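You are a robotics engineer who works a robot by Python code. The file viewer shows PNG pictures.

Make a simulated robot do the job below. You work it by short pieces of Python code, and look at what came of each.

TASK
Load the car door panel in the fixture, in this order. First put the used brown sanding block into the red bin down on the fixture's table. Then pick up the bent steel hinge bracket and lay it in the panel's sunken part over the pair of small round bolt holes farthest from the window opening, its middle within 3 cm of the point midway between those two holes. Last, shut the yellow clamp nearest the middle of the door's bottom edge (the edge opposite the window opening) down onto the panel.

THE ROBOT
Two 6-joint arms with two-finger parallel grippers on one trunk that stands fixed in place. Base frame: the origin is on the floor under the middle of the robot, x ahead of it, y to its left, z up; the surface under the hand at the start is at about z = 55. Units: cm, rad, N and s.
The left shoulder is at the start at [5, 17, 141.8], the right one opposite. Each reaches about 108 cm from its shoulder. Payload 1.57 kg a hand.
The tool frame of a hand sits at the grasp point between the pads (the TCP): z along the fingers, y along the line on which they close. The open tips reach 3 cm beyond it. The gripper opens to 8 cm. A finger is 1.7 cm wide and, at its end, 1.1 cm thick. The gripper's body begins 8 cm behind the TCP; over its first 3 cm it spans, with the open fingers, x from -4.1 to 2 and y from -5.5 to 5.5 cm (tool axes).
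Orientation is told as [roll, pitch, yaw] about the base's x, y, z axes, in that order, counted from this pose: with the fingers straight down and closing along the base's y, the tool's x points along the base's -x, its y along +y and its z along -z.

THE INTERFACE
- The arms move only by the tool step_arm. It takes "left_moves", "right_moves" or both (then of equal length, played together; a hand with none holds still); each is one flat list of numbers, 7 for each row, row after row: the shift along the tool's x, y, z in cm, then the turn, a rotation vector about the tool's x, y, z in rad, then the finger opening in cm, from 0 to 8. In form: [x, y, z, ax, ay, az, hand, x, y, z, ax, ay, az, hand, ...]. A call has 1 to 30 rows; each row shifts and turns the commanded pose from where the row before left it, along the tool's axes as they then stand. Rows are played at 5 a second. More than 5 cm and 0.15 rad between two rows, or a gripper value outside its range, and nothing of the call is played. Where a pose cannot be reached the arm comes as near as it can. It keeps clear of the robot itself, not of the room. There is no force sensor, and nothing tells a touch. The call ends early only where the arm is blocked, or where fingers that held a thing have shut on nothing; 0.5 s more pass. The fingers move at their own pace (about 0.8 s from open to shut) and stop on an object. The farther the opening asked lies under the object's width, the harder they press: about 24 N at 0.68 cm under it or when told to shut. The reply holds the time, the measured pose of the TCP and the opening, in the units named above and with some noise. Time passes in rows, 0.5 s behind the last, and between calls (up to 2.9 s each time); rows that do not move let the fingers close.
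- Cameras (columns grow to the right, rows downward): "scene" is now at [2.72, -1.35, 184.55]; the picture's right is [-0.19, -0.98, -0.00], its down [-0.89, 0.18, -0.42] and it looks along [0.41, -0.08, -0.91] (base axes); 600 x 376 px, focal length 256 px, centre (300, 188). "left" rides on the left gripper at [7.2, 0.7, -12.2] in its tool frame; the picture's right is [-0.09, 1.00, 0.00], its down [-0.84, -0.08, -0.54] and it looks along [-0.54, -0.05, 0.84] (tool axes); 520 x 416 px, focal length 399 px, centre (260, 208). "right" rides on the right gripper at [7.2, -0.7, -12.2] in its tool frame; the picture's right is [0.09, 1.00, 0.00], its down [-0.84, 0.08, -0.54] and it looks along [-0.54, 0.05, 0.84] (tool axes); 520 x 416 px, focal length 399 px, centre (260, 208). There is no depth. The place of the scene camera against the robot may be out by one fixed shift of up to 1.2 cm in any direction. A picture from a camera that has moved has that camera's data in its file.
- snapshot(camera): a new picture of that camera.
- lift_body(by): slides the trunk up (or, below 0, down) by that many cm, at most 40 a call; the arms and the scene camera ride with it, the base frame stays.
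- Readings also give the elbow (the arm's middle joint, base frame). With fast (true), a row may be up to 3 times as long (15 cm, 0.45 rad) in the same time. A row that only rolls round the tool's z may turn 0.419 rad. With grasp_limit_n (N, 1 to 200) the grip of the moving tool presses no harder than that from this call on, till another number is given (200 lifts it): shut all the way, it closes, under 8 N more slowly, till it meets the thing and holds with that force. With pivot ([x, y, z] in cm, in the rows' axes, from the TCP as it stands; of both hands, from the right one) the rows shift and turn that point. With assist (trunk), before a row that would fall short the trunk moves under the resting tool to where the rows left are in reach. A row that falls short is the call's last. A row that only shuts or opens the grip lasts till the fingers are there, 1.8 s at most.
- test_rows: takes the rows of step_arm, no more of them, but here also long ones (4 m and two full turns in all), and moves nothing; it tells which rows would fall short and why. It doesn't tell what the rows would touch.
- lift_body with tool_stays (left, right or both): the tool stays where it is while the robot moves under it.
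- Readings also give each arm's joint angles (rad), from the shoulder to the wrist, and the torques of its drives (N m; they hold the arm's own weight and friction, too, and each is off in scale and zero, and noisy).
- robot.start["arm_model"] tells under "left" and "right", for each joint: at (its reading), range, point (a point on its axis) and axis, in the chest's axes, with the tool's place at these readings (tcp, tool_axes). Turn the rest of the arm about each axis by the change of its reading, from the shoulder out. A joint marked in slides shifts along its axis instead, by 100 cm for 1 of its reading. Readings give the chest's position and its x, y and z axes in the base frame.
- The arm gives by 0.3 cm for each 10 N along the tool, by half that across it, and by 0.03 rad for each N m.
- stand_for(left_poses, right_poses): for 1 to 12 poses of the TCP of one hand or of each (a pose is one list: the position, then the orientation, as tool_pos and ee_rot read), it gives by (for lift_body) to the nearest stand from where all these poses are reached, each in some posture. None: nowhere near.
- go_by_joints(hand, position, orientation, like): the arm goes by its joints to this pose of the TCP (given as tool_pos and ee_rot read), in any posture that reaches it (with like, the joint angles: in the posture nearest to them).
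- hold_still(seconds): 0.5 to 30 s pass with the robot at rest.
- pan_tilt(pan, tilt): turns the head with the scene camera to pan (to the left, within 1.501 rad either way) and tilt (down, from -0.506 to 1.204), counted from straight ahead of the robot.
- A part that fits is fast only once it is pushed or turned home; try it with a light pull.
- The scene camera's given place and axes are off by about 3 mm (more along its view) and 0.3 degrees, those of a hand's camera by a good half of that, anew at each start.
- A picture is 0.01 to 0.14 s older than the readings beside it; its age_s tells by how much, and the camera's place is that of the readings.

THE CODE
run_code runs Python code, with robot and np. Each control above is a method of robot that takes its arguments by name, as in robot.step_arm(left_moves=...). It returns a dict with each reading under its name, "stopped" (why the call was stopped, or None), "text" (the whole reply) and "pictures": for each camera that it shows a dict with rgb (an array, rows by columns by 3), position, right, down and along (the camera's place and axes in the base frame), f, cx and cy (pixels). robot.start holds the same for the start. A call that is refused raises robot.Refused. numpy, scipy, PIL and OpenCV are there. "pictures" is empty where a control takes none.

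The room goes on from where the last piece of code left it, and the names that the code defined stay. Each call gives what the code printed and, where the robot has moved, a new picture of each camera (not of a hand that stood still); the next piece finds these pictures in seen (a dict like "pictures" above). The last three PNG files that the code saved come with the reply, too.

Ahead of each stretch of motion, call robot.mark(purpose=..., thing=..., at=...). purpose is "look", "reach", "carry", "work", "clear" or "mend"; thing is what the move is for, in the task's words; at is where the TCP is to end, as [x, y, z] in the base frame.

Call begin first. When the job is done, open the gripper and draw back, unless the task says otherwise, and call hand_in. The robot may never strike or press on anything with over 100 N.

Request:
begin()

```text
The code runs in /workdir/runs/start0.
clock: 0.0
left_tool_pos: [78.86, 16.46, 119.67]
left_ee_rot: [-0.001, 0.003, 0.001]
left_grip_width: 8.03
left_joint angles: [-0.005, 0.0, 0.152, 0.185, 0.0, -1.571, 0.005]
left_joint torques: [0.0, 0.12, -0.23, -0.37, 0.01, 0.0, 0.02]
left_elbow: [68.68, 16.51, 141.79]
right_tool_pos: [61.61, -46.15, 119.55]
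right_ee_rot: [-0.001, 0.003, -0.001]
right_grip_width: 8.0
right_joint angles: [0.476, 0.0, 0.103, 0.131, 0.0, -1.571, -0.476]
right_joint torques: [-0.03, -0.12, -0.27, 0.18, 0.0, -0.02, 0.0]
right_elbow: [52.34, -41.59, 141.71]
trunk travel left (down, up): [-92.3, 4.7]
chest position: [0.24, -0.12, 141.75]
chest axes: [[1.0, 0.0, -0.0015], [0.0, 1.0, 0.0004], [0.0015, -0.0004, 1.0]]
head pan, tilt: [-0.194, 1.136]
at 0 s; pictures: scene, right, left
```

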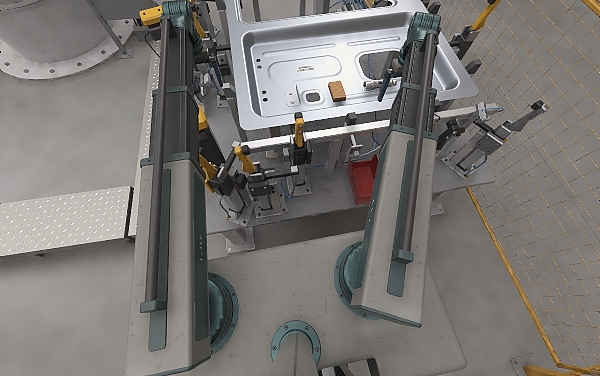

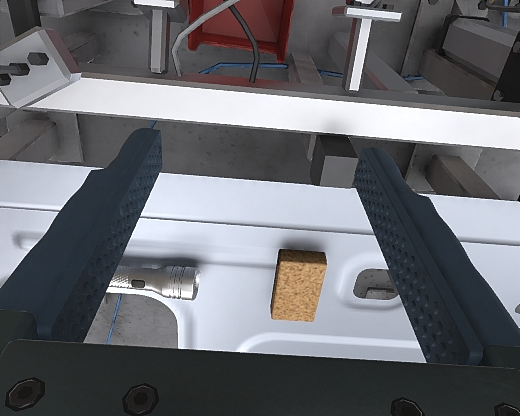

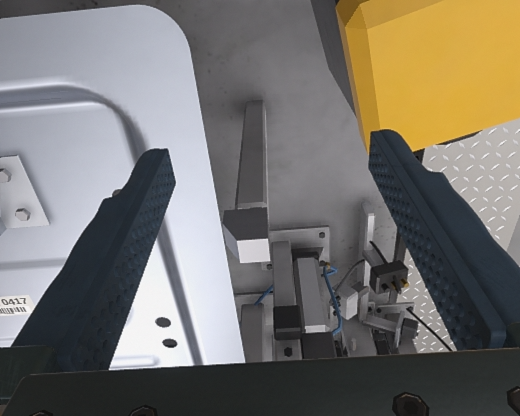

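```python
from PIL import Image
import json
s=robot.start
print(s.keys())
print(s['text'])
print(json.dumps(s['arm_model'],default=lambda o:np.array(o).tolist()))
for k,p in s['pictures'].items():
    print(k,{a:b for a,b in p.items() if a!='rgb'})
def up(p,box=None,k=3,name='a.png'):
    im=Image.fromarray(p['rgb'] if isinstance(p,dict) else p)
    if box: im=im.crop(box)
    im=im.resize((int(im.width*k),int(im.height*k)),Image.LANCZOS); im.save(name)
sc=s['pictures']['scene']
up(sc,(130,0,570,240),3.5,'a.png')
up(sc,(220,0,420,140),7,'b.png')
```

```text
dict_keys(['stopped', 'text', 'clock', 'left_tool_pos', 'left_ee_rot', 'left_grip_width', 'left_joint angles', 'left_joint torques', 'left_elbow', 'right_tool_pos', 'right_ee_rot', 'right_grip_width', 'right_joint angles', 'right_joint torques', 'right_elbow', 'trunk travel left (down, up)', 'chest position', 'chest axes', 'head pan, tilt', 'pictures', 'arm_model'])
clock: 0.0
left_tool_pos: [78.86, 16.46, 119.67]
left_ee_rot: [-0.001, 0.003, 0.001]
left_grip_width: 8.03
left_joint angles: [-0.005, 0.0, 0.152, 0.185, 0.0, -1.571, 0.005]
left_joint torques: [0.0, 0.12, -0.23, -0.37, 0.01, 0.0, 0.02]
left_elbow: [68.68, 16.51, 141.79]
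right_tool_pos: [61.61, -46.15, 119.55]
right_ee_rot: [-0.001, 0.003, -0.001]
right_grip_width: 8.0
right_joint angles: [0.476, 0.0, 0.103, 0.131, 0.0, -1.571, -0.476]
right_joint torques: [-0.03, -0.12, -0.27, 0.18, 0.0, -0.02, 0.0]
right_elbow: [52.34, -41.59, 141.71]
trunk travel left (down, up): [-92.3, 4.7]
chest position: [0.24, -0.12, 141.75]
chest axes: [[1.0, 0.0, -0.0015], [0.0, 1.0, 0.0004], [0.0015, -0.0004, 1.0]]
head pan, tilt: [-0.194, 1.136]
{"left": {"at": [-0.00559, 0.00017, 0.15167, 0.185, 0.0, -1.57027, 0.00559], "range": [[-1.8675, 1.8675], [0.0, 0.0], [0.0, 0.24435], [0.0, 0.24435], [-2.86234, 2.86234], [-2.00713, 2.00713], [-3.00197, 3.00197]], "point": [[4.8, 17.06, -10.93], [4.79, 17.06, 0.07], [47.95, 16.82, 0.14], [68.45, 16.7, 0.17], [68.45, 16.7, 0.17], [78.45, 16.65, 0.18], [78.46, 16.64, -6.32]], "axis": [[-0.0015, 0.0004, 1.0], [0.0, 0.0, 0.0], [1.0, -0.0057, 0.0015], [1.0, -0.0057, 0.0015], [-1.0, 0.0057, -0.0015], [-0.0057, -1.0, 0.0004], [-0.002, 0.0004, 1.0]], "slides": [false, false, true, true, false, false, false], "tcp": [78.49, 16.64, -21.82], "tool_axes": [[-1.0, 0.0, -0.002], [0.0, 1.0, -0.0004], [0.002, -0.0004, -1.0]]}, "right": {"at": [0.4763, 0.00017, 0.10263, 0.13125, 0.00017, -1.57045, -0.4763], "range": [[-1.8675, 1.8675], [0.0, 0.0], [0.0, 0.24435], [0.0, 0.24435], [-2.86234, 2.86234], [-2.00713, 2.00713], [-3.00197, 3.00197]], "point": [[4.8, -16.94, -10.91], [4.79, -16.94, 0.09], [38.79, -34.48, 0.15], [52.23, -41.41, 0.17], [52.23, -41.41, 0.17], [61.11, -46.0, 0.19], [61.13, -46.0, -6.31]], "axis": [[0.0015, -0.0004, -1.0], [0.0, 0.0, 0.0], [0.8887, -0.4585, 0.0016], [0.8887, -0.4585, 0.0016], [0.8887, -0.4585, 0.0016], [-0.4585, -0.8887, -0.0005], [0.002, -0.0005, -1.0]], "slides": [false, false, true, true, false,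 false, false], "tcp": [61.16, -46.01, -21.81], "tool_axes": [[-1.0, 0.0, -0.002], [0.0, 1.0, -0.0005], [0.002, -0.0005, -1.0]]}}
scene {'position': array([  2.72,  -1.35, 184.55]), 'right': array([-1.931e-01, -9.812e-01, -1.000e-04]), 'down': array([-0.8905,  0.1754, -0.4198]), 'along': array([ 0.4119, -0.0809, -0.9076]), 'f': 255.8, 'cx': 300.0, 'cy': 188.0, 'age_s': 0.022}
right {'position': array([ 54.32, -46.94, 131.81]), 'right': array([-9.270e-02,  9.956e-01,  4.000e-04]), 'down': array([0.8373, 0.0778, 0.5411]), 'along': array([ 0.5388,  0.0505, -0.8409]), 'f': 399.3, 'cx': 260.0, 'cy': 208.0, 'age_s': 0.031}
left {'position': array([ 71.72,  17.22, 131.86]), 'right': array([0.0908, 0.9958, 0.0011]), 'down': array([ 0.8373, -0.077 ,  0.5414]), 'along': array([ 0.5392, -0.0482, -0.8408]), 'f': 399.3, 'cx': 260.0, 'cy': 208.0, 'age_s': 0.024}
at 0 s; pictures: a.png, b.png
```

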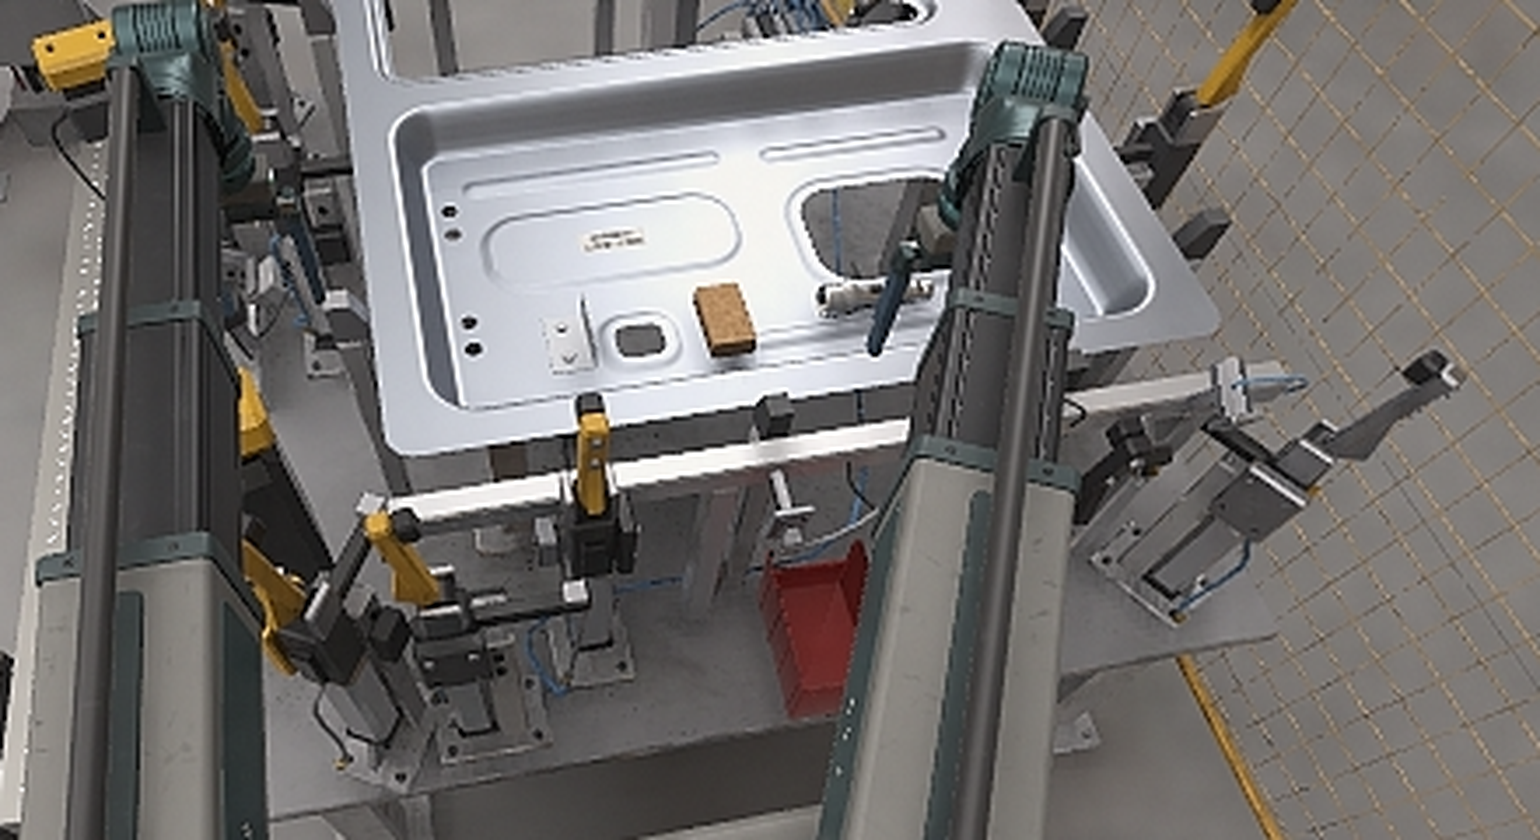

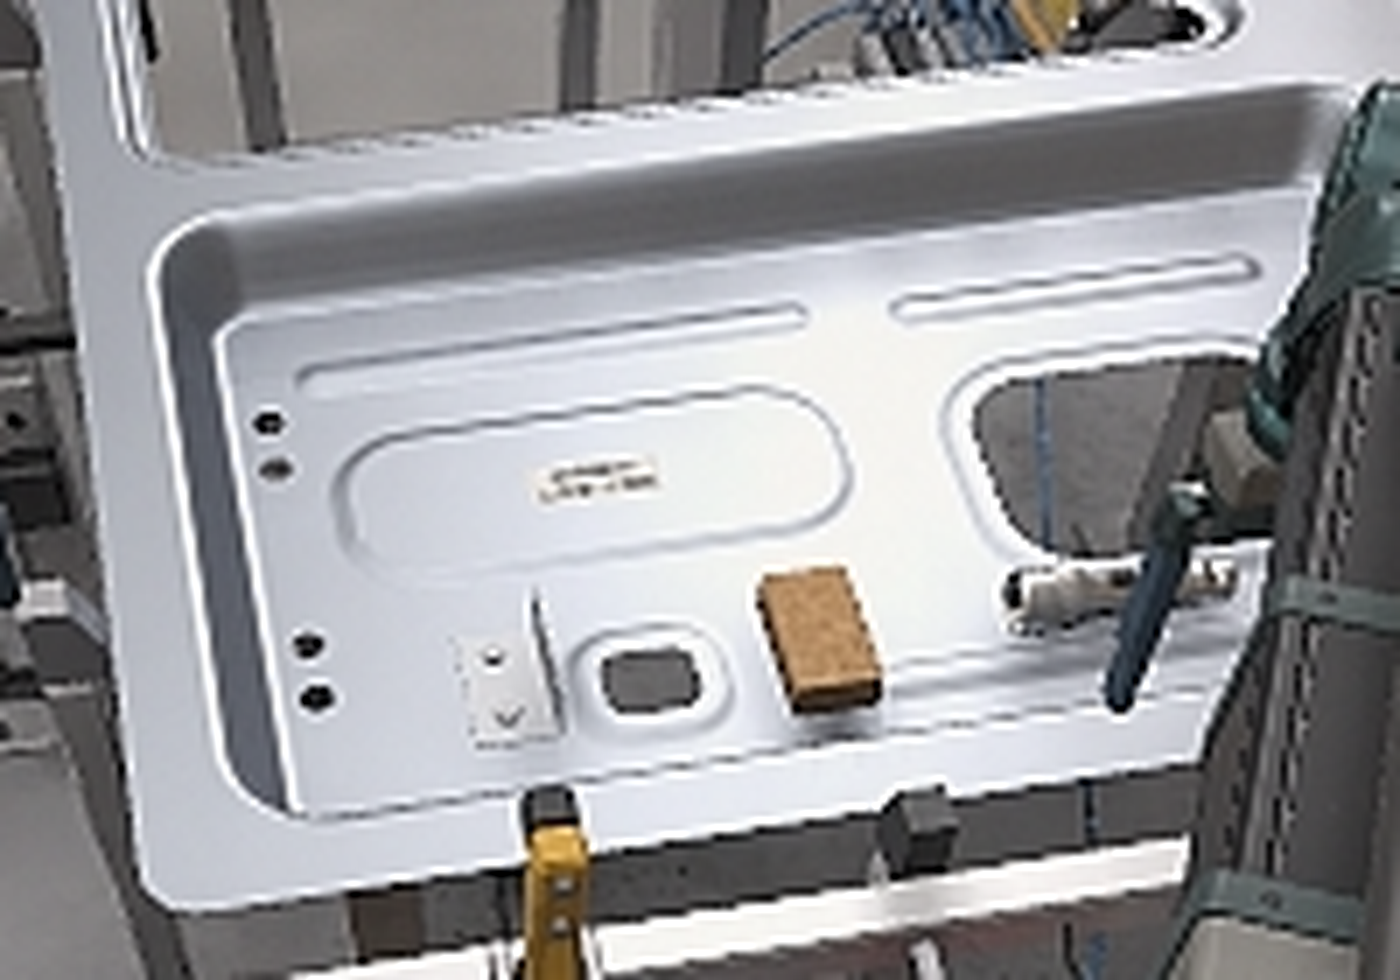

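```python
P0=s['pictures']
def ray(p,u,v):
    d=np.array(p['along'])+np.array(p['right'])*(u-p['cx'])/p['f']+np.array(p['down'])*(v-p['cy'])/p['f']
    return np.array(p['position'],float),d/np.linalg.norm(d)
def tri(*obs):
    A=np.zeros((3,3));b=np.zeros(3);R=[]
    for p,u,v in obs:
        o,d=ray(p,u,v);M=np.eye(3)-np.outer(d,d);A+=M;b+=M@o;R.append((o,M))
    x=np.linalg.solve(A,b)
    return x.round(2),[round(float(np.linalg.norm(M@(x-o))),2) for o,M in R]
def atz(p,u,v,z):
    o,d=ray(p,u,v);return (o+d*(z-o[2])/d[2]).round(2)
def proj(p,X):
    r=np.array(X,float)-p['position'];z=r@p['along']
    return np.array([p['cx']+p['f']*(r@p['right'])/z,p['cy']+p['f']*(r@p['down'])/z]).round(1)
up(P0['right'],None,2.5,'a.png')
up(P0['left'],None,2.5,'b.png')
up(sc,(260,95,400,215),8,'c.png')
```

```text
at 0 s; pictures: a.png, b.png, c.png
```

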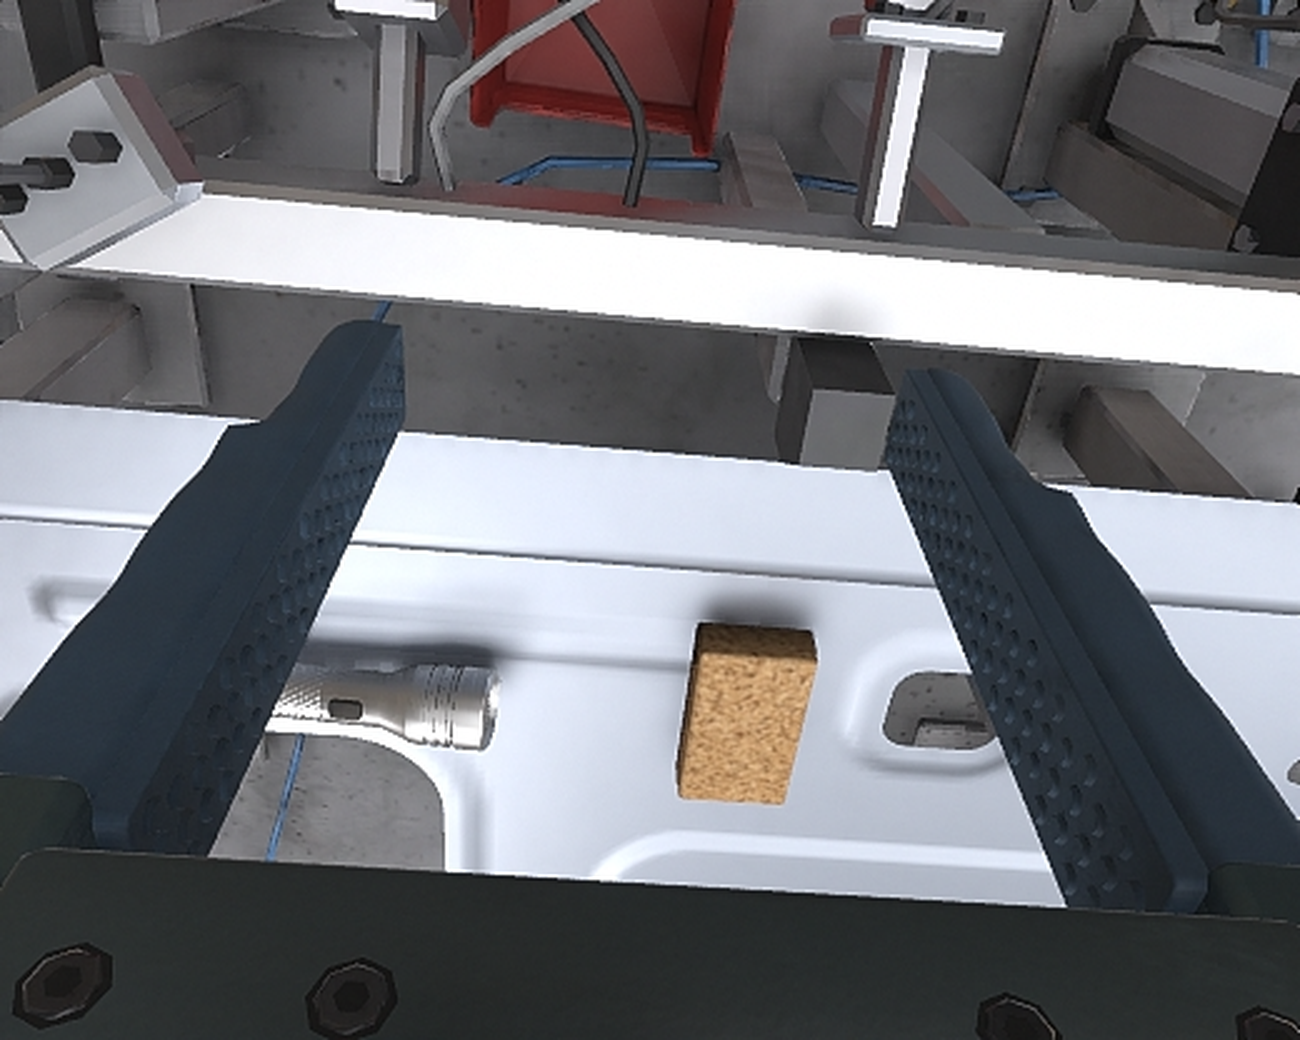

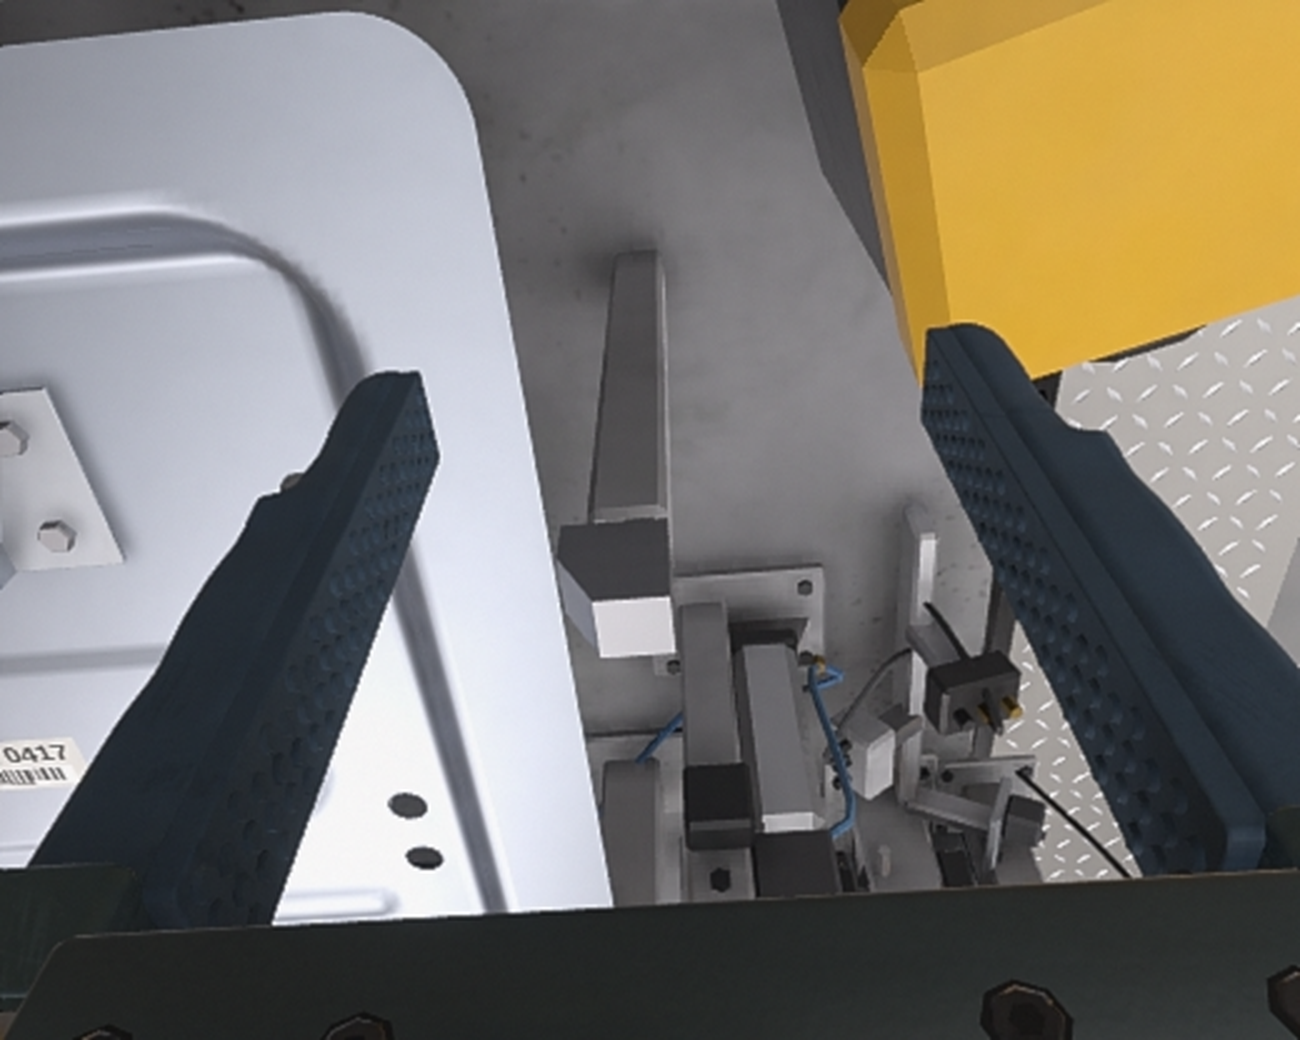

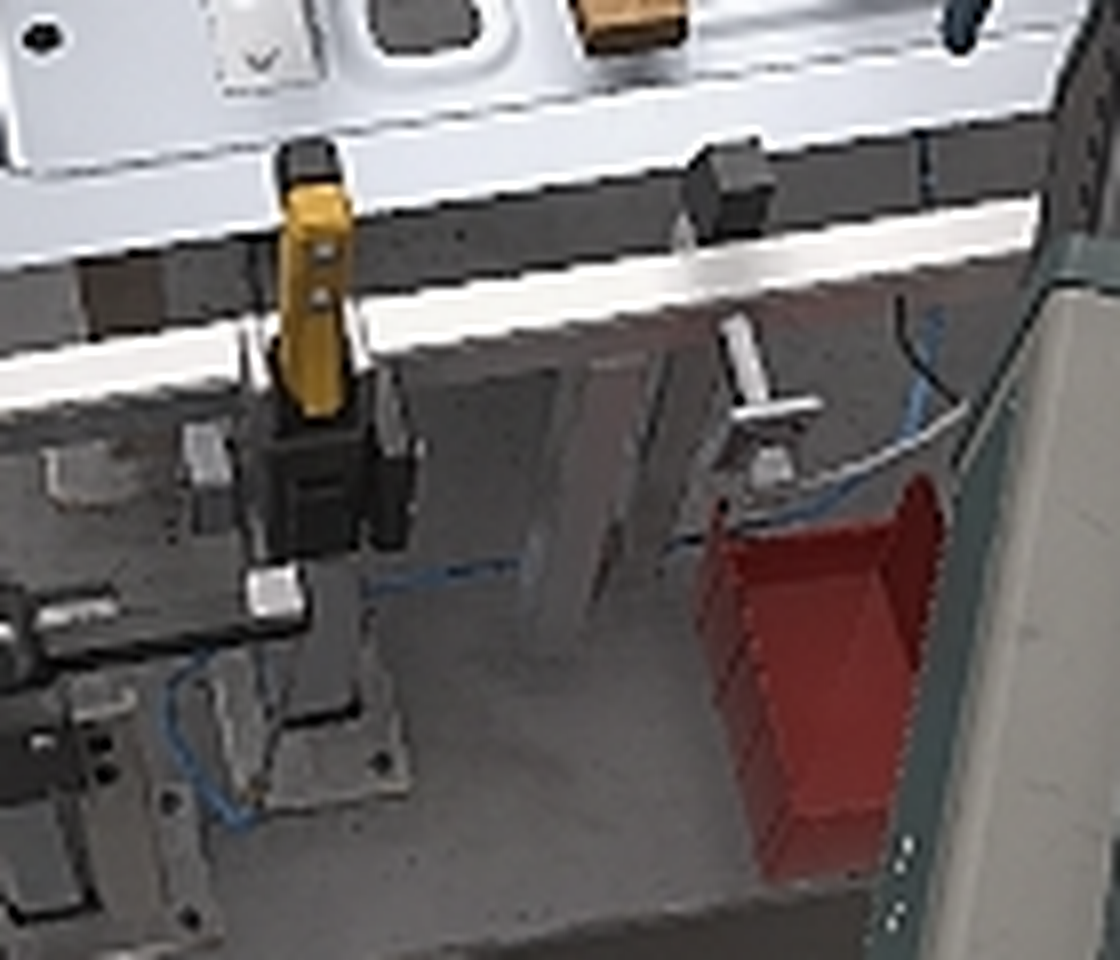

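```python
R0=P0['right'];L0=P0['left']
def B(u,v): return (sc,220+u/7,v/7)
def C(u,v): return (sc,260+u/8,95+v/8)
def Rr(u,v): return (R0,u/2.5,v/2.5)
def Ll(u,v): return (L0,u/2.5,v/2.5)
print('block')
for a,b in [((760,577),(785,803)),((845,567),(680,797)),((882,677),(697,655)),((790,686),(817,660))]:
    print(tri(B(*a),Rr(*b)))
print('holes')
print(tri(B(268,422),Ll(424,858)),tri(B(274,468),Ll(407,805)),tri(B(316,697),Ll(297,487)))
print('bracket')
print(tri(B(493,655),Ll(57,536)),tri(B(510,714),Ll(8,438)))
print(tri(B(457,638),Ll(125,562)),tri(B(476,746),Ll(47,390)))
print('bin',tri(C(722,505),Rr(703,152)),tri(C(920,478),Rr(480,125)))
print('T',tri(C(733,414),Rr(1002,42)),tri(C(822,402),Rr(865,32)),tri(C(735,318),Rr(882,226)))
print('locator',tri(C(722,195),Rr(893,395)),tri(C(773,187),Rr(808,390)))
print('torch',tri(B(1012,600),Rr(492,708)))
```

```text
block
(array([ 99.09, -34.76,  91.34]), [0.12, 0.12])
(array([ 99.  , -40.97,  91.35]), [0.22, 0.22])
(array([ 89.19, -41.13,  90.36]), [0.07, 0.07])
(array([ 89.16, -34.57,  90.5 ]), [0.18, 0.18])
holes
(array([124.55,  -2.5 ,  88.66]), [0.1, 0.1]) (array([118.98,  -2.31,  89.09]), [0.11, 0.11]) (array([95.2 , -2.27, 89.92]), [0.09, 0.09])
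bracket
(array([ 96.83, -15.07,  89.88]), [0.03, 0.03]) (array([ 91.34, -15.25,  89.74]), [0.03, 0.03])
(array([ 99.29, -12.85,  89.25]), [0.15, 0.15]) (array([ 89.15, -12.47,  89.57]), [0.02, 0.02])
bin (array([ 68.72, -42.11,  65.77]), [0.14, 0.14]) (array([ 68.56, -56.29,  65.08]), [0.18, 0.18])
T (array([ 58.04, -34.42,  94.35]), [0.17, 0.17]) (array([ 58.06, -39.21,  94.23]), [0.03, 0.03]) (array([ 64.98, -36.77,  92.85]), [0.13, 0.13])
locator (array([ 69.69, -36.35,  97.76]), [0.05, 0.05]) (array([ 70.07, -39.43,  97.19]), [0.01, 0.01])
torch (array([ 94.3 , -52.13,  90.31]), [0.03, 0.03])
at 0 s; pictures: none, as the robot has not moved
```

```python
def A(u,v): return (sc,130+u/3.5,v/3.5)
for z in (88,89,90):
    print(z,atz(*B(316,697),z),atz(*B(308,645),z),atz(*Ll(297,487),z))
print('corner', tri(B(158,897),Ll(440,50)))
for z in (94,96,98):
    print(z,'edge',atz(*B(250,903),z),atz(*B(1100,778),z),atz(*A(1220,332),z),atz(*Rr(600,447),z),atz(*Ll(100,35),z),'leftedge',atz(*B(100,560),z),atz(*Ll(520,380),z))
for z in (55,60,65,70):
    print(z,'bin',[atz(*C(*q),z) for q in [(722,505),(920,478),(765,880),(790,815),(755,585),(870,568)]])
print(robot.stand_for(right_poses=[[94,-38,90,0,0,0]]))
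print(robot.stand_for(right_poses=[[94,-38,90,0,-0.3,0]]))
print(robot.test_rows(right_moves=[0,0,10,0,0,0,8])['text'])
print(robot.test_rows(right_moves=[0,0,10,0,0,0,8],left_moves=[0,0,10,0,0,0,8])['text'])
up(sc,(160,80,330,235),7,'a.png')
up(sc,(420,0,570,220),5,'b.png')
```

```text
88 [97.19 -2.34 88.  ] [102.17  -2.45  88.  ] [96.2  -3.09 88.  ]
89 [96.21 -2.33 89.  ] [101.14  -2.44  89.  ] [95.64 -2.63 89.  ]
90 [95.24 -2.32 90.  ] [100.11  -2.43  90.  ] [95.08 -2.16 90.  ]
corner (array([76.01,  9.65, 95.06]), [0.15, 0.15])
94 edge [75.4   4.07 94.  ] [ 74.7  -51.12  94.  ] [  74.86 -100.89   94.  ] [ 75.03 -47.16  94.  ] [74.54 -1.96 94.  ] leftedge [106.55  10.69  94.  ] [88.65 10.32 94.  ]
96 edge [73.79  3.95 96.  ] [ 73.11 -50.02  96.  ] [ 73.27 -98.69  96.  ] [ 73.93 -47.15  96.  ] [74.39 -0.94 96.  ] leftedge [104.26  10.42  96.  ] [87.75 10.69 96.  ]
98 edge [72.19  3.83 98.  ] [ 71.52 -48.92  98.  ] [ 71.67 -96.49  98.  ] [ 72.84 -47.13  98.  ] [7.425e+01 7.000e-02 9.800e+01] leftedge [101.97  10.16  98.  ] [86.86 11.05 98.  ]
55 bin [array([ 74.84, -45.73,  55.  ]), array([ 74.25, -60.79,  55.  ]), array([ 45.75, -40.49,  55.  ]), array([ 50.01, -43.52,  55.  ]), array([ 67.87, -46.23,  55.  ]), array([ 67.62, -54.82,  55.  ])]
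60 bin [array([ 72.06, -44.02,  60.  ]), array([ 71.49, -58.49,  60.  ]), array([ 44.09, -38.98,  60.  ]), array([ 48.19, -41.89,  60.  ]), array([ 65.36, -44.49,  60.  ]), array([ 65.11, -52.75,  60.  ])]
65 bin [array([ 69.27, -42.31,  65.  ]), array([ 68.73, -56.2 ,  65.  ]), array([ 42.43, -37.46,  65.  ]), array([ 46.36, -40.26,  65.  ]), array([ 62.84, -42.76,  65.  ]), array([ 62.61, -50.69,  65.  ])]
70 bin [array([ 66.49, -40.59,  70.  ]), array([ 65.97, -53.91,  70.  ]), array([ 40.77, -35.95,  70.  ]), array([ 44.54, -38.64,  70.  ]), array([ 60.33, -41.03,  70.  ]), array([ 60.1 , -48.63,  70.  ])]
{'stopped': None, 'text': 'by: None', 'by': None, 'pictures': {}}
{'stopped': None, 'text': 'by: None', 'by': None, 'pictures': {}}
right hand would fall short: row 1 (row 1: the arm can't take that pose from this posture; short by 9.9 cm and 0.0 rad; the last pose is in reach with the trunk moved by -10.0 cm; with assist the robot looks for a place from which the rows are in reach)
left hand would fall short: row 1 (row 1: the arm can't take that pose from this posture; short by 9.9 cm and 0.0 rad; the last pose is in reach with the trunk moved by -10.0 cm; with assist the robot looks for a place from which the rows are in reach)
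right hand would fall short: row 1 (row 1: the arm can't take that pose from this posture; short by 9.9 cm and 0.0 rad; the last pose is in reach with the trunk moved by -10.0 cm; with assist the robot looks for a place from which the rows are in reach)
at 0 s; pictures: scene, a.png, b.png
```

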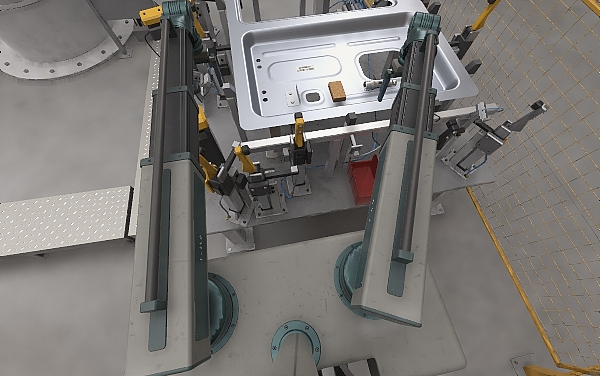

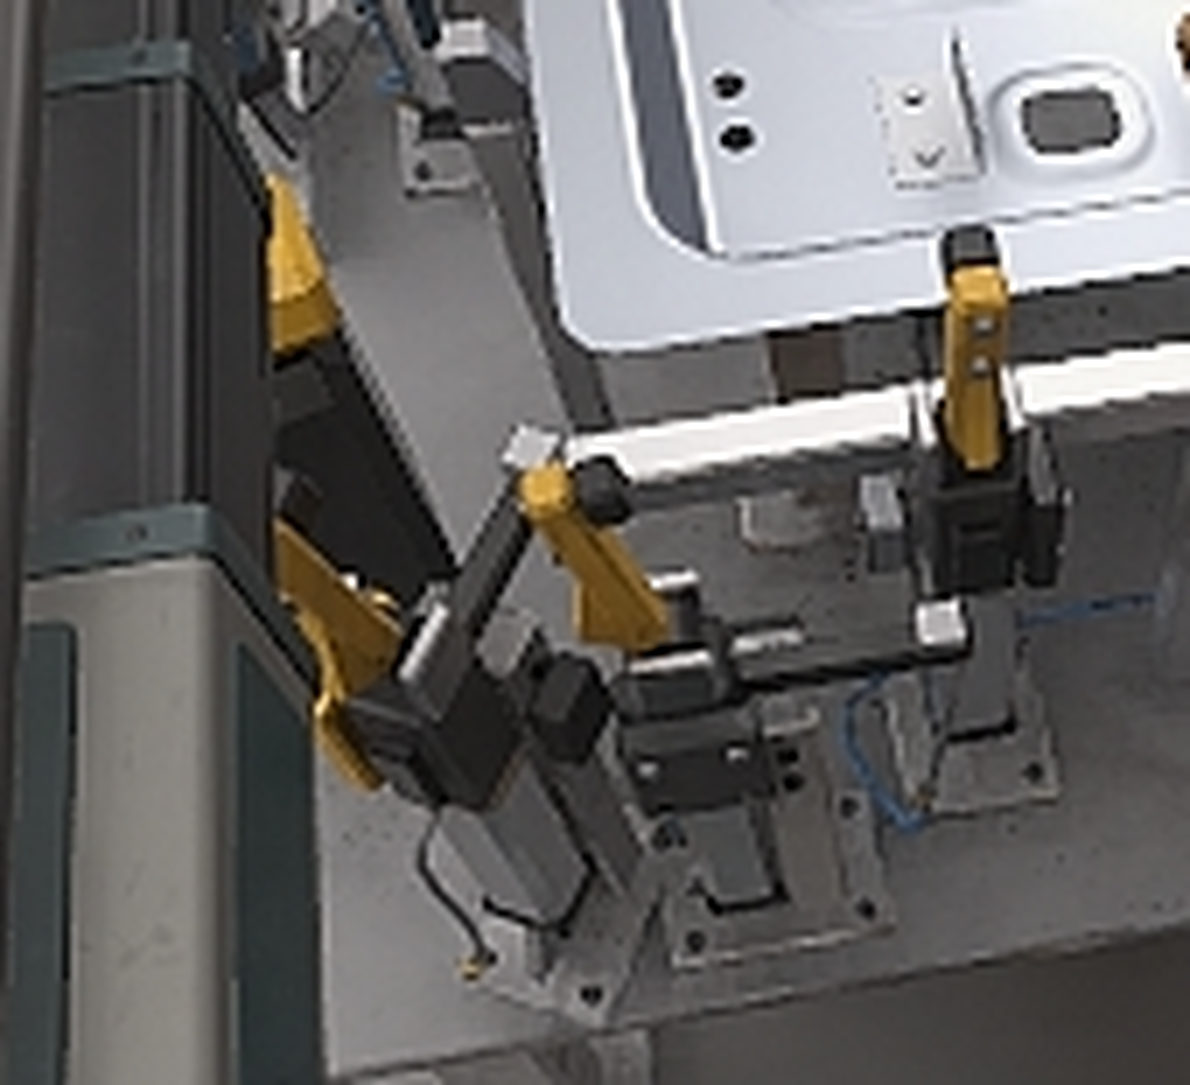

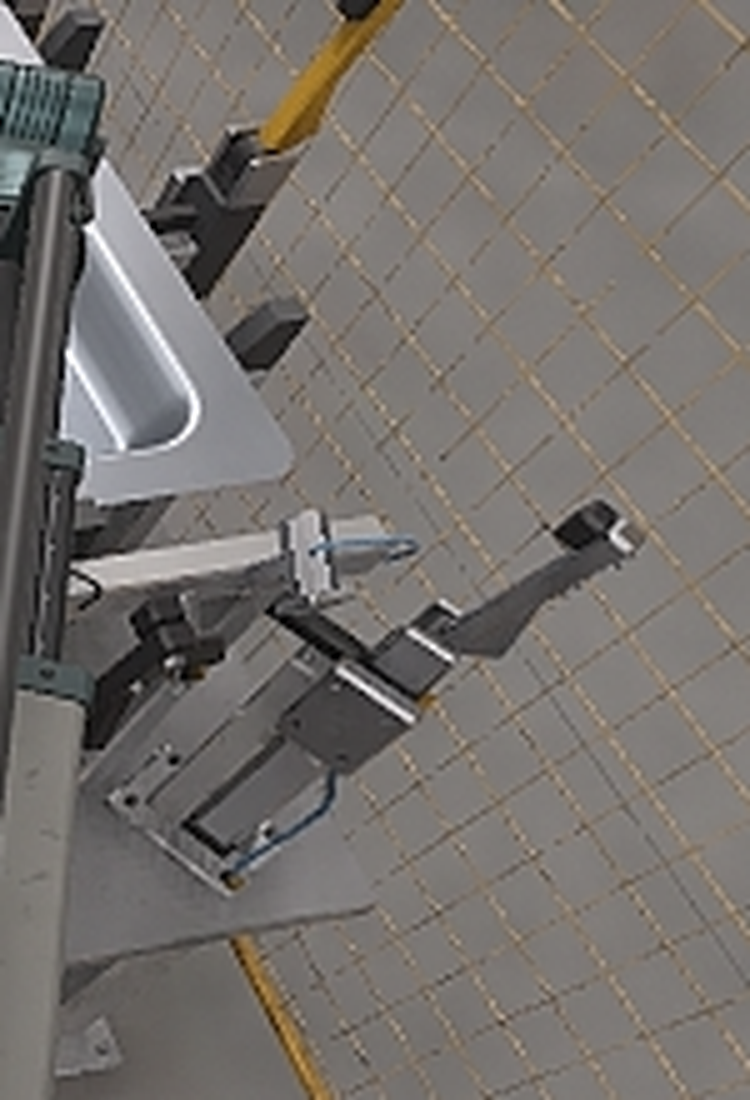

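```python
from scipy.spatial.transform import Rotation as Ro, Slerp
from scipy.optimize import least_squares
AM=s['arm_model']; RB=np.diag([-1.,1,-1])
st=dict(s)
def chest(r=None):
    r=r or st
    return np.array(r['chest position'],float),np.array(r['chest axes'],float).T
def fk(h,q,r=None,full=False):
    m=AM[h];R=np.eye(3);t=np.zeros(3);pts=[]
    for i in range(7):
        a=np.array(m['axis'][i],float);p=np.array(m['point'][i],float);d=q[i]-m['at'][i]
        if np.linalg.norm(a)>0:
            a/=np.linalg.norm(a)
            if m['slides'][i]: t=t+R@a*100*d
            else:
                Ri=Ro.from_rotvec(a*d).as_matrix(); t=t+R@(p-Ri@p); R=R@Ri
        pts.append(R@p+t)
    c,Cx=chest(r)
    P=c+Cx@(R@np.array(m['tcp'])+t); RR=Ro.from_matrix(Cx@R@np.array(m['tool_axes']).T).as_matrix()
    if full: return P,RR,[c+Cx@p for p in pts]
    return P,RR
def rpy2R(e): return Ro.from_euler('xyz',e).as_matrix()@RB
def R2rpy(R): return Ro.from_matrix(R@RB).as_euler('xyz')
np.set_printoptions(precision=3,suppress=True)
for h in('left','right'):
    P,R=fk(h,st[h+'_joint angles']);print(P,R2rpy(R))
for p in (0.3,-0.3,-0.5):
  for z in (90,90.5,91,92,93):
    print(p,z,robot.stand_for(right_poses=[[94,-38,z,0,p,0]])['by'],end='; ')
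print()
P,R=fk('right',[0.23,0,0.22,0.23,0,-1.27,-0.23]);print(P,R2rpy(R))
print(robot.stand_for(right_poses=[list(P)+list(R2rpy(R))]))
print(robot.stand_for(right_poses=[list(P-[0,0,30])+list(R2rpy(R))]))
ims=[robot.snapshot(camera='scene')['pictures']['scene'] for i in range(8)]
av=np.mean([i['rgb'].astype(float) for i in ims],0).astype(np.uint8)
up(av,(120,0,260,230),5,'a.png');up(av,(340,0,470,230),5,'b.png')
```

```text
[ 78.714  16.572 119.819] [ 0.  0. -0.]
[ 61.374 -46.108 119.83 ] [0. 0. 0.]
0.3 90 None; 0.3 90.5 None; 0.3 91 None; 0.3 92 None; 0.3 93 None; -0.3 90 None; -0.3 90.5 None; -0.3 91 None; -0.3 92 None; -0.3 93 None; -0.5 90 None; -0.5 90.5 None; -0.5 91 None; -0.5 92 None; -0.5 93 None; 
[ 94.134 -37.921 120.822] [-0.071 -0.293  0.01 ]
{'stopped': None, 'text': 'by: None', 'by': None, 'pictures': {}}
{'stopped': None, 'text': 'by: None', 'by': None, 'pictures': {}}
at 0 s; pictures: scene, a.png, b.png
```

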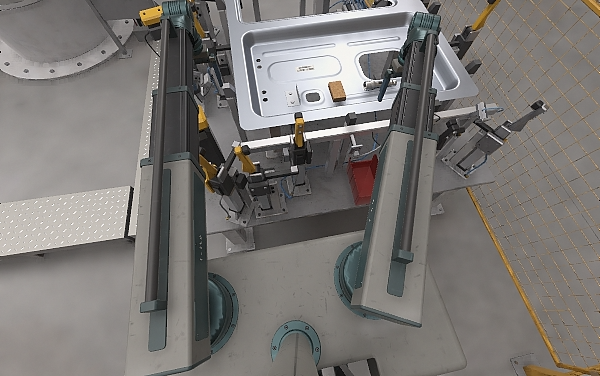

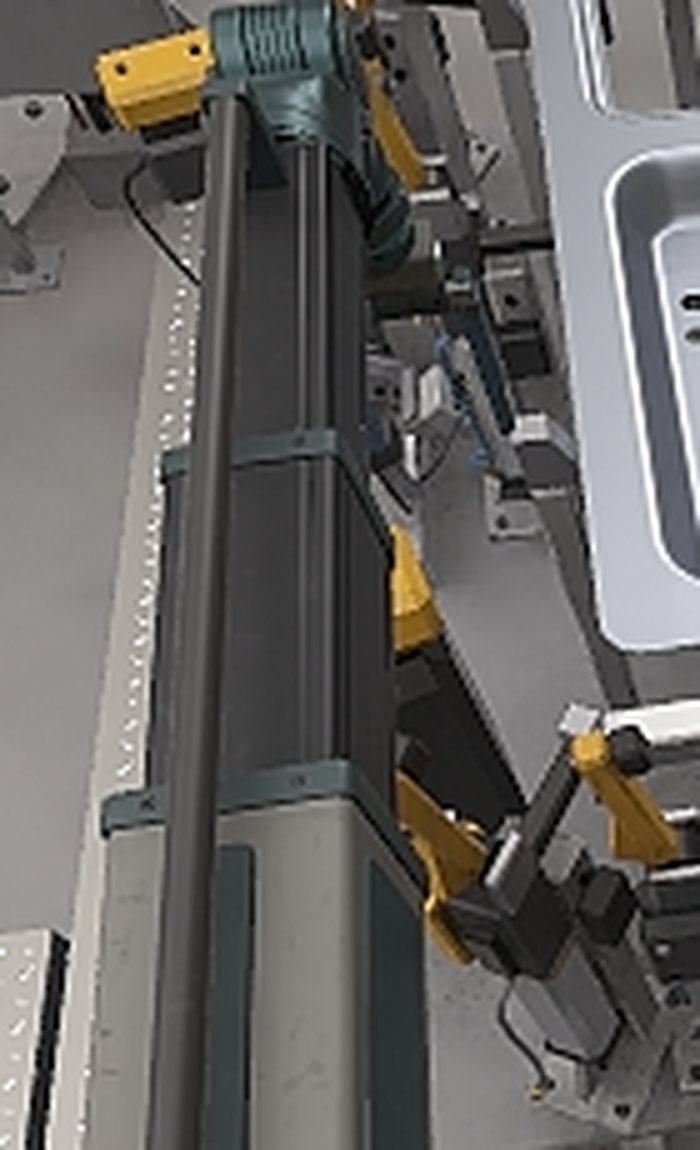

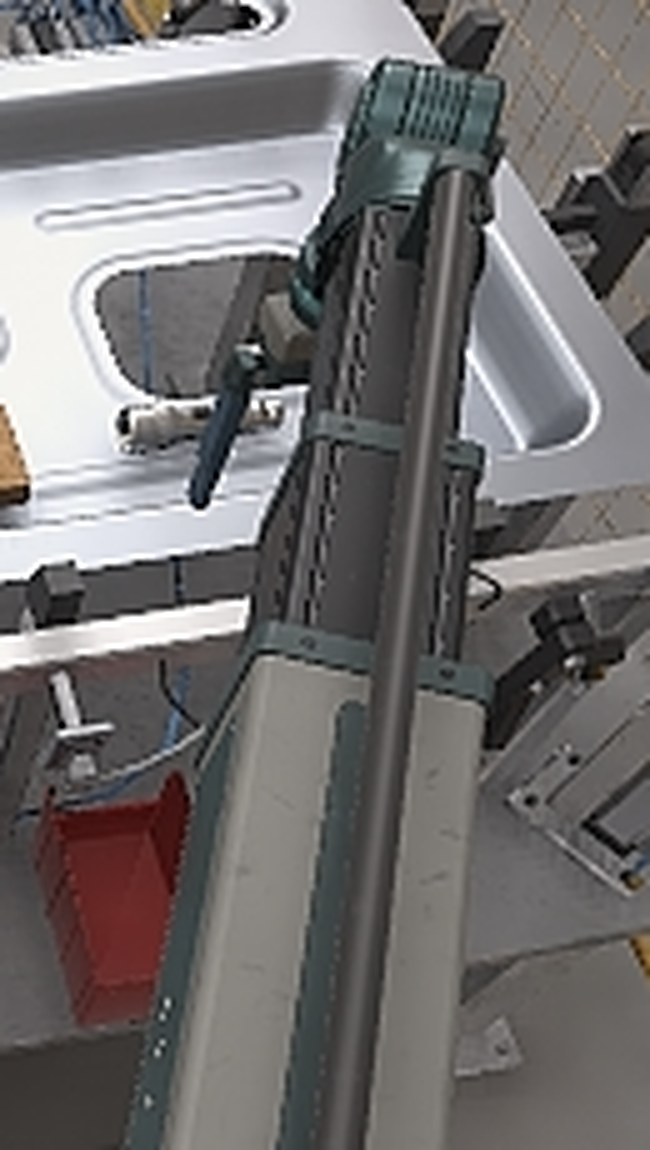

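```python
print('yellow',tri((sc,206.8,118.6),Ll(917,72)),tri((sc,206.8,118.6),Ll(865,68)))
def sync(r):
    for k,v in r.items():
        if k not in('pictures','text'): st[k]=v
def ik(h,xy,R,q0=None):
    q0=np.array(st[h+'_joint angles'] if q0 is None else q0,float)
    def mk(x): return np.array([x[0],0,x[1]/2,x[1]/2,x[2],x[3],x[4]])
    def f(x):
        P,RR=fk(h,mk(x));return np.r_[P[:2]-np.array(xy[:2]),30*Ro.from_matrix(R.T@RR).as_rotvec()]
    r=least_squares(f,[q0[0],q0[2]+q0[3],q0[4],q0[5],q0[6]])
    assert r.cost<1e-4
    return mk(r.x)
def rows_from(poses,grips):
    out=[]
    for (P0_,R0_),(P1,R1),g in zip(poses[:-1],poses[1:],grips):
        out+=list(R0_.T@(P1-P0_))+list(Ro.from_matrix(R0_.T@R1).as_rotvec())+[g]
    return [float(x) for x in out]
def ease(n):
    t=np.linspace(0,1,n+1);return 0.5*t+0.5*(t*t*(3-2*t))
def rowmax(r):
    a=np.array(r).reshape(-1,7);return len(a),np.linalg.norm(a[:,:3],axis=1).max().round(2),np.linalg.norm(a[:,3:6],axis=1).max().round(3)
def tips(P,R,g=8): return [P+R@np.array([0,sg*(g/2+1.1),3]) for sg in(1,-1)]
qL0=np.array(st['left_joint angles']);qR0=np.array(st['right_joint angles'])
RL=rpy2R([0,-0.785,-1.047]);W=np.array([26.9,55.2])
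qL1=ik('left',W+22*RL[:2,2],RL,[1.05,0,.02,.02,0.7,-1.9,-2]);print(qL1)
qR1=ik('right',[94,-37.9],rpy2R([0,-0.2,0]));print(qR1)
n=18;e=ease(n)
pl=[]
for t in e:
    w=np.full(7,t);w[4]=1-(1-t)**1.8;w[2]=w[3]=t**1.3
    pl.append(fk('left',qL0+(qL1-qL0)*w))
pr=[fk('right',qR0+(qR1-qR0)*t) for t in e]
for P,R in pl: print(P.round(1),[x.round(1) for x in tips(P,R)])
rl=rows_from(pl,[8]*n);rr=rows_from(pr,[8]*n);print(rowmax(rl),rowmax(rr))
print(robot.test_rows(left_moves=rl,right_moves=rr)['text'])
```

```text
yellow (array([ 76.65,  22.91, 103.61]), [0.88, 0.88]) (array([ 76.39,  22.19, 103.77]), [0.23, 0.23])
[ 1.052  0.     0.02   0.02   0.712 -1.935 -1.962]
[ 0.242  0.     0.236  0.236  0.048 -1.377 -0.246]
[ 78.7  16.6 119.8] [array([ 78.7,  21.7, 116.8]), array([ 78.7,  11.5, 116.8])]
[ 78.1  18.2 119.8] [array([ 78.2,  23.1, 116.6]), array([ 77.9,  13. , 117.1])]
[ 77.1  20.1 119.9] [array([ 77.4,  24.9, 116.5]), array([ 76.7,  14.8, 117.4])]
[ 75.7  22.4 120.1] [array([ 76.2,  26.9, 116.3]), array([ 75.1,  16.9, 117.9])]
[ 74.   24.8 120.3] [array([ 74.7,  29.1, 116.3]), array([ 73.1,  19.3, 118.5])]
[ 71.8  27.4 120.7] [array([ 72.9,  31.3, 116.4]), array([ 70.7,  21.7, 119.2])]
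[ 69.4  29.9 121.2] [array([ 70.8,  33.5, 116.7]), array([ 67.9,  24.3, 120. ])]
[ 66.6  32.3 121.7] [array([ 68.4,  35.5, 117.1]), array([ 64.8,  26.7, 120.8])]
[ 63.5  34.6 122.3] [array([ 65.8,  37.4, 117.6]), array([ 61.5,  29.1, 121.6])]
[ 60.2  36.7 122.9] [array([ 63. ,  39.1, 118.3]), array([ 57.9,  31.2, 122.4])]
[ 56.9  38.4 123.5] [array([ 60.1,  40.5, 119. ]), array([ 54.3,  33.1, 123. ])]
[ 53.4  39.8 124.1] [array([ 57.1,  41.6, 119.9]), array([ 50.6,  34.6, 123.5])]
[ 50.   40.9 124.7] [array([ 54.1,  42.4, 120.7]), array([ 47. ,  35.8, 123.9])]
[ 46.7  41.6 125.1] [array([ 51.2,  42.9, 121.5]), array([ 43.6,  36.6, 124.2])]
[ 43.6  42.  125.5] [array([ 48.5,  43.1, 122.3]), array([ 40.4,  37.2, 124.3])]
[ 40.8  42.2 125.8] [array([ 45.9,  43.1, 122.9]), array([ 37.6,  37.5, 124.3])]
[ 38.4  42.1 126. ] [array([ 43.6,  43. , 123.4]), array([ 35.1,  37.5, 124.3])]
[ 36.3  41.9 126.2] [array([ 41.7,  42.7, 123.8]), array([ 33. ,  37.5, 124.2])]
[ 34.7  41.7 126.3] [array([ 40.2,  42.4, 124.1]), array([ 31.3,  37.3, 124.1])]
(18, np.float64(3.9), np.float64(0.104)) (18, np.float64(2.35), np.float64(0.014))
every row is in reach
at 0 s; pictures: scene
```

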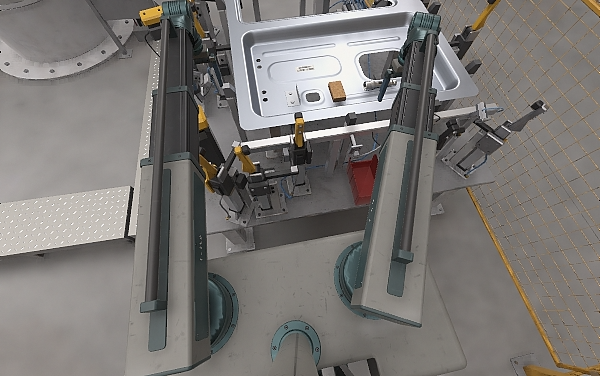

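```python
qR1=ik('right',[94,-37.9],rpy2R([0,-0.24,0]))
pr=[fk('right',qR0+(qR1-qR0)*t) for t in e];rr=rows_from(pr,[8]*n)
robot.mark(purpose='reach',thing='used brown sanding block',at=[94,-37.9,91.5])
r=robot.step_arm(left_moves=rl,right_moves=rr);sync(r);print(r['text'])
P1=r['pictures']
```

```text
clock: 4.2
left_tool_pos: [34.84, 41.69, 126.15]
left_ee_rot: [0.006, -0.787, -1.049]
left_grip_width: 8.03
left_joint angles: [1.051, 0.0, 0.005, 0.035, 0.719, -1.932, -1.962]
left_joint torques: [-0.22, 0.12, -0.04, 0.03, 0.37, -0.25, 0.04]
left_elbow: [22.04, 46.35, 141.96]
right_tool_pos: [94.23, -37.82, 120.13]
right_ee_rot: [-0.003, -0.24, -0.003]
right_grip_width: 8.0
right_joint angles: [0.243, 0.0, 0.225, 0.237, 0.058, -1.337, -0.246]
right_joint torques: [0.47, -0.12, -0.08, -0.11, 0.12, 0.29, -0.06]
right_elbow: [78.97, -35.32, 141.78]
left joints allow a turn about the tool's z of: [1.047, -1.745]
right joints allow a turn about the tool's z of: [0.0, 0.0]
trunk travel left (down, up): [-92.3, 4.7]
chest position: [0.14, 0.0, 141.75]
chest axes: [[1.0, 0.0, -0.0012], [0.0, 1.0, -0.0002], [0.0012, 0.0002, 1.0]]
head pan, tilt: [-0.194, 1.136]
at 4 s; pictures: scene, right, left
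```

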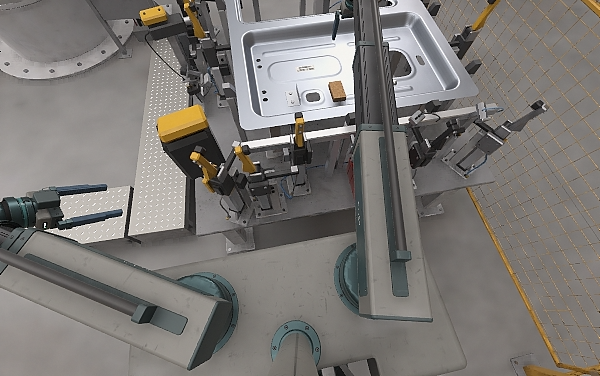

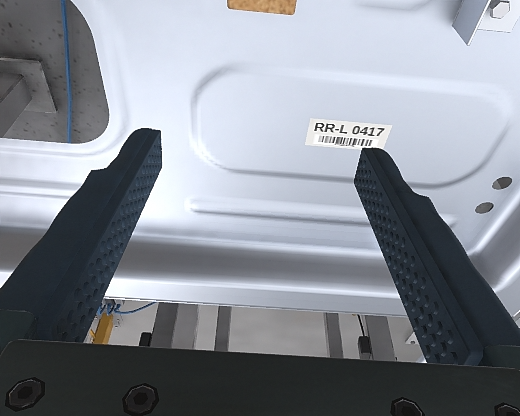

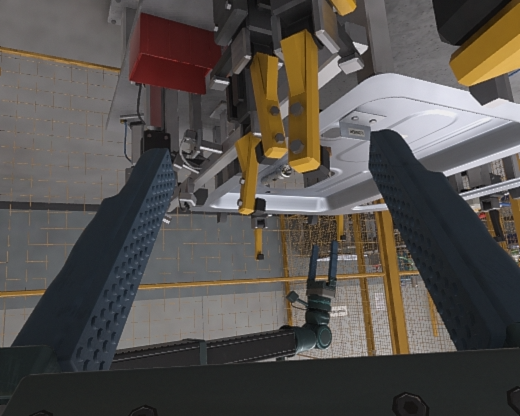

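```python
def avg(cam,n=6):
    ims=[robot.snapshot(camera=cam)['pictures'][cam] for i in range(n)]
    p=dict(ims[0]);p['rgb']=np.mean([i['rgb'].astype(float) for i in ims],0).astype(np.uint8)
    for k in('position','right','down','along'): p[k]=np.mean([i[k] for i in ims],0)
    return p
from PIL import ImageDraw
def grid(p,box,k,name,step=10,gam=0.75,marks=()):
    a=(255*(p['rgb']/255.)**gam).astype(np.uint8)
    im=Image.fromarray(a).crop(box);im=im.resize((im.width*k,im.height*k),Image.BICUBIC);d=ImageDraw.Draw(im)
    for x in range((box[0]//step+1)*step,box[2],step):
        X=(x-box[0])*k;d.line([X,0,X,8],fill=(0,255,0));d.text((X-8,10),str(x),fill=(0,255,0))
    for y in range((box[1]//step+1)*step,box[3],step):
        Y=(y-box[1])*k;d.line([0,Y,8,Y],fill=(0,255,0));d.text((10,Y-5),str(y),fill=(0,255,0))
    for X in marks:
        u,v=proj(p,X);u=(u-box[0])*k;v=(v-box[1])*k;d.ellipse([u-3,v-3,u+3,v+3],outline=(255,0,255))
    im.save(name)
S1,L1,R1=avg('scene'),avg('left'),avg('right')
grid(L1,(180,0,380,240),5,'a.png')
grid(S1,(150,90,330,240),7,'b.png')
grid(L1,(90,220,350,380),5,'c.png')
print(L1['position'],L1['along'])
```

```text
[ 28.61  54.08 129.75] [ 0.448 -0.869 -0.209]
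at 4 s; pictures: a.png, b.png, c.png
```

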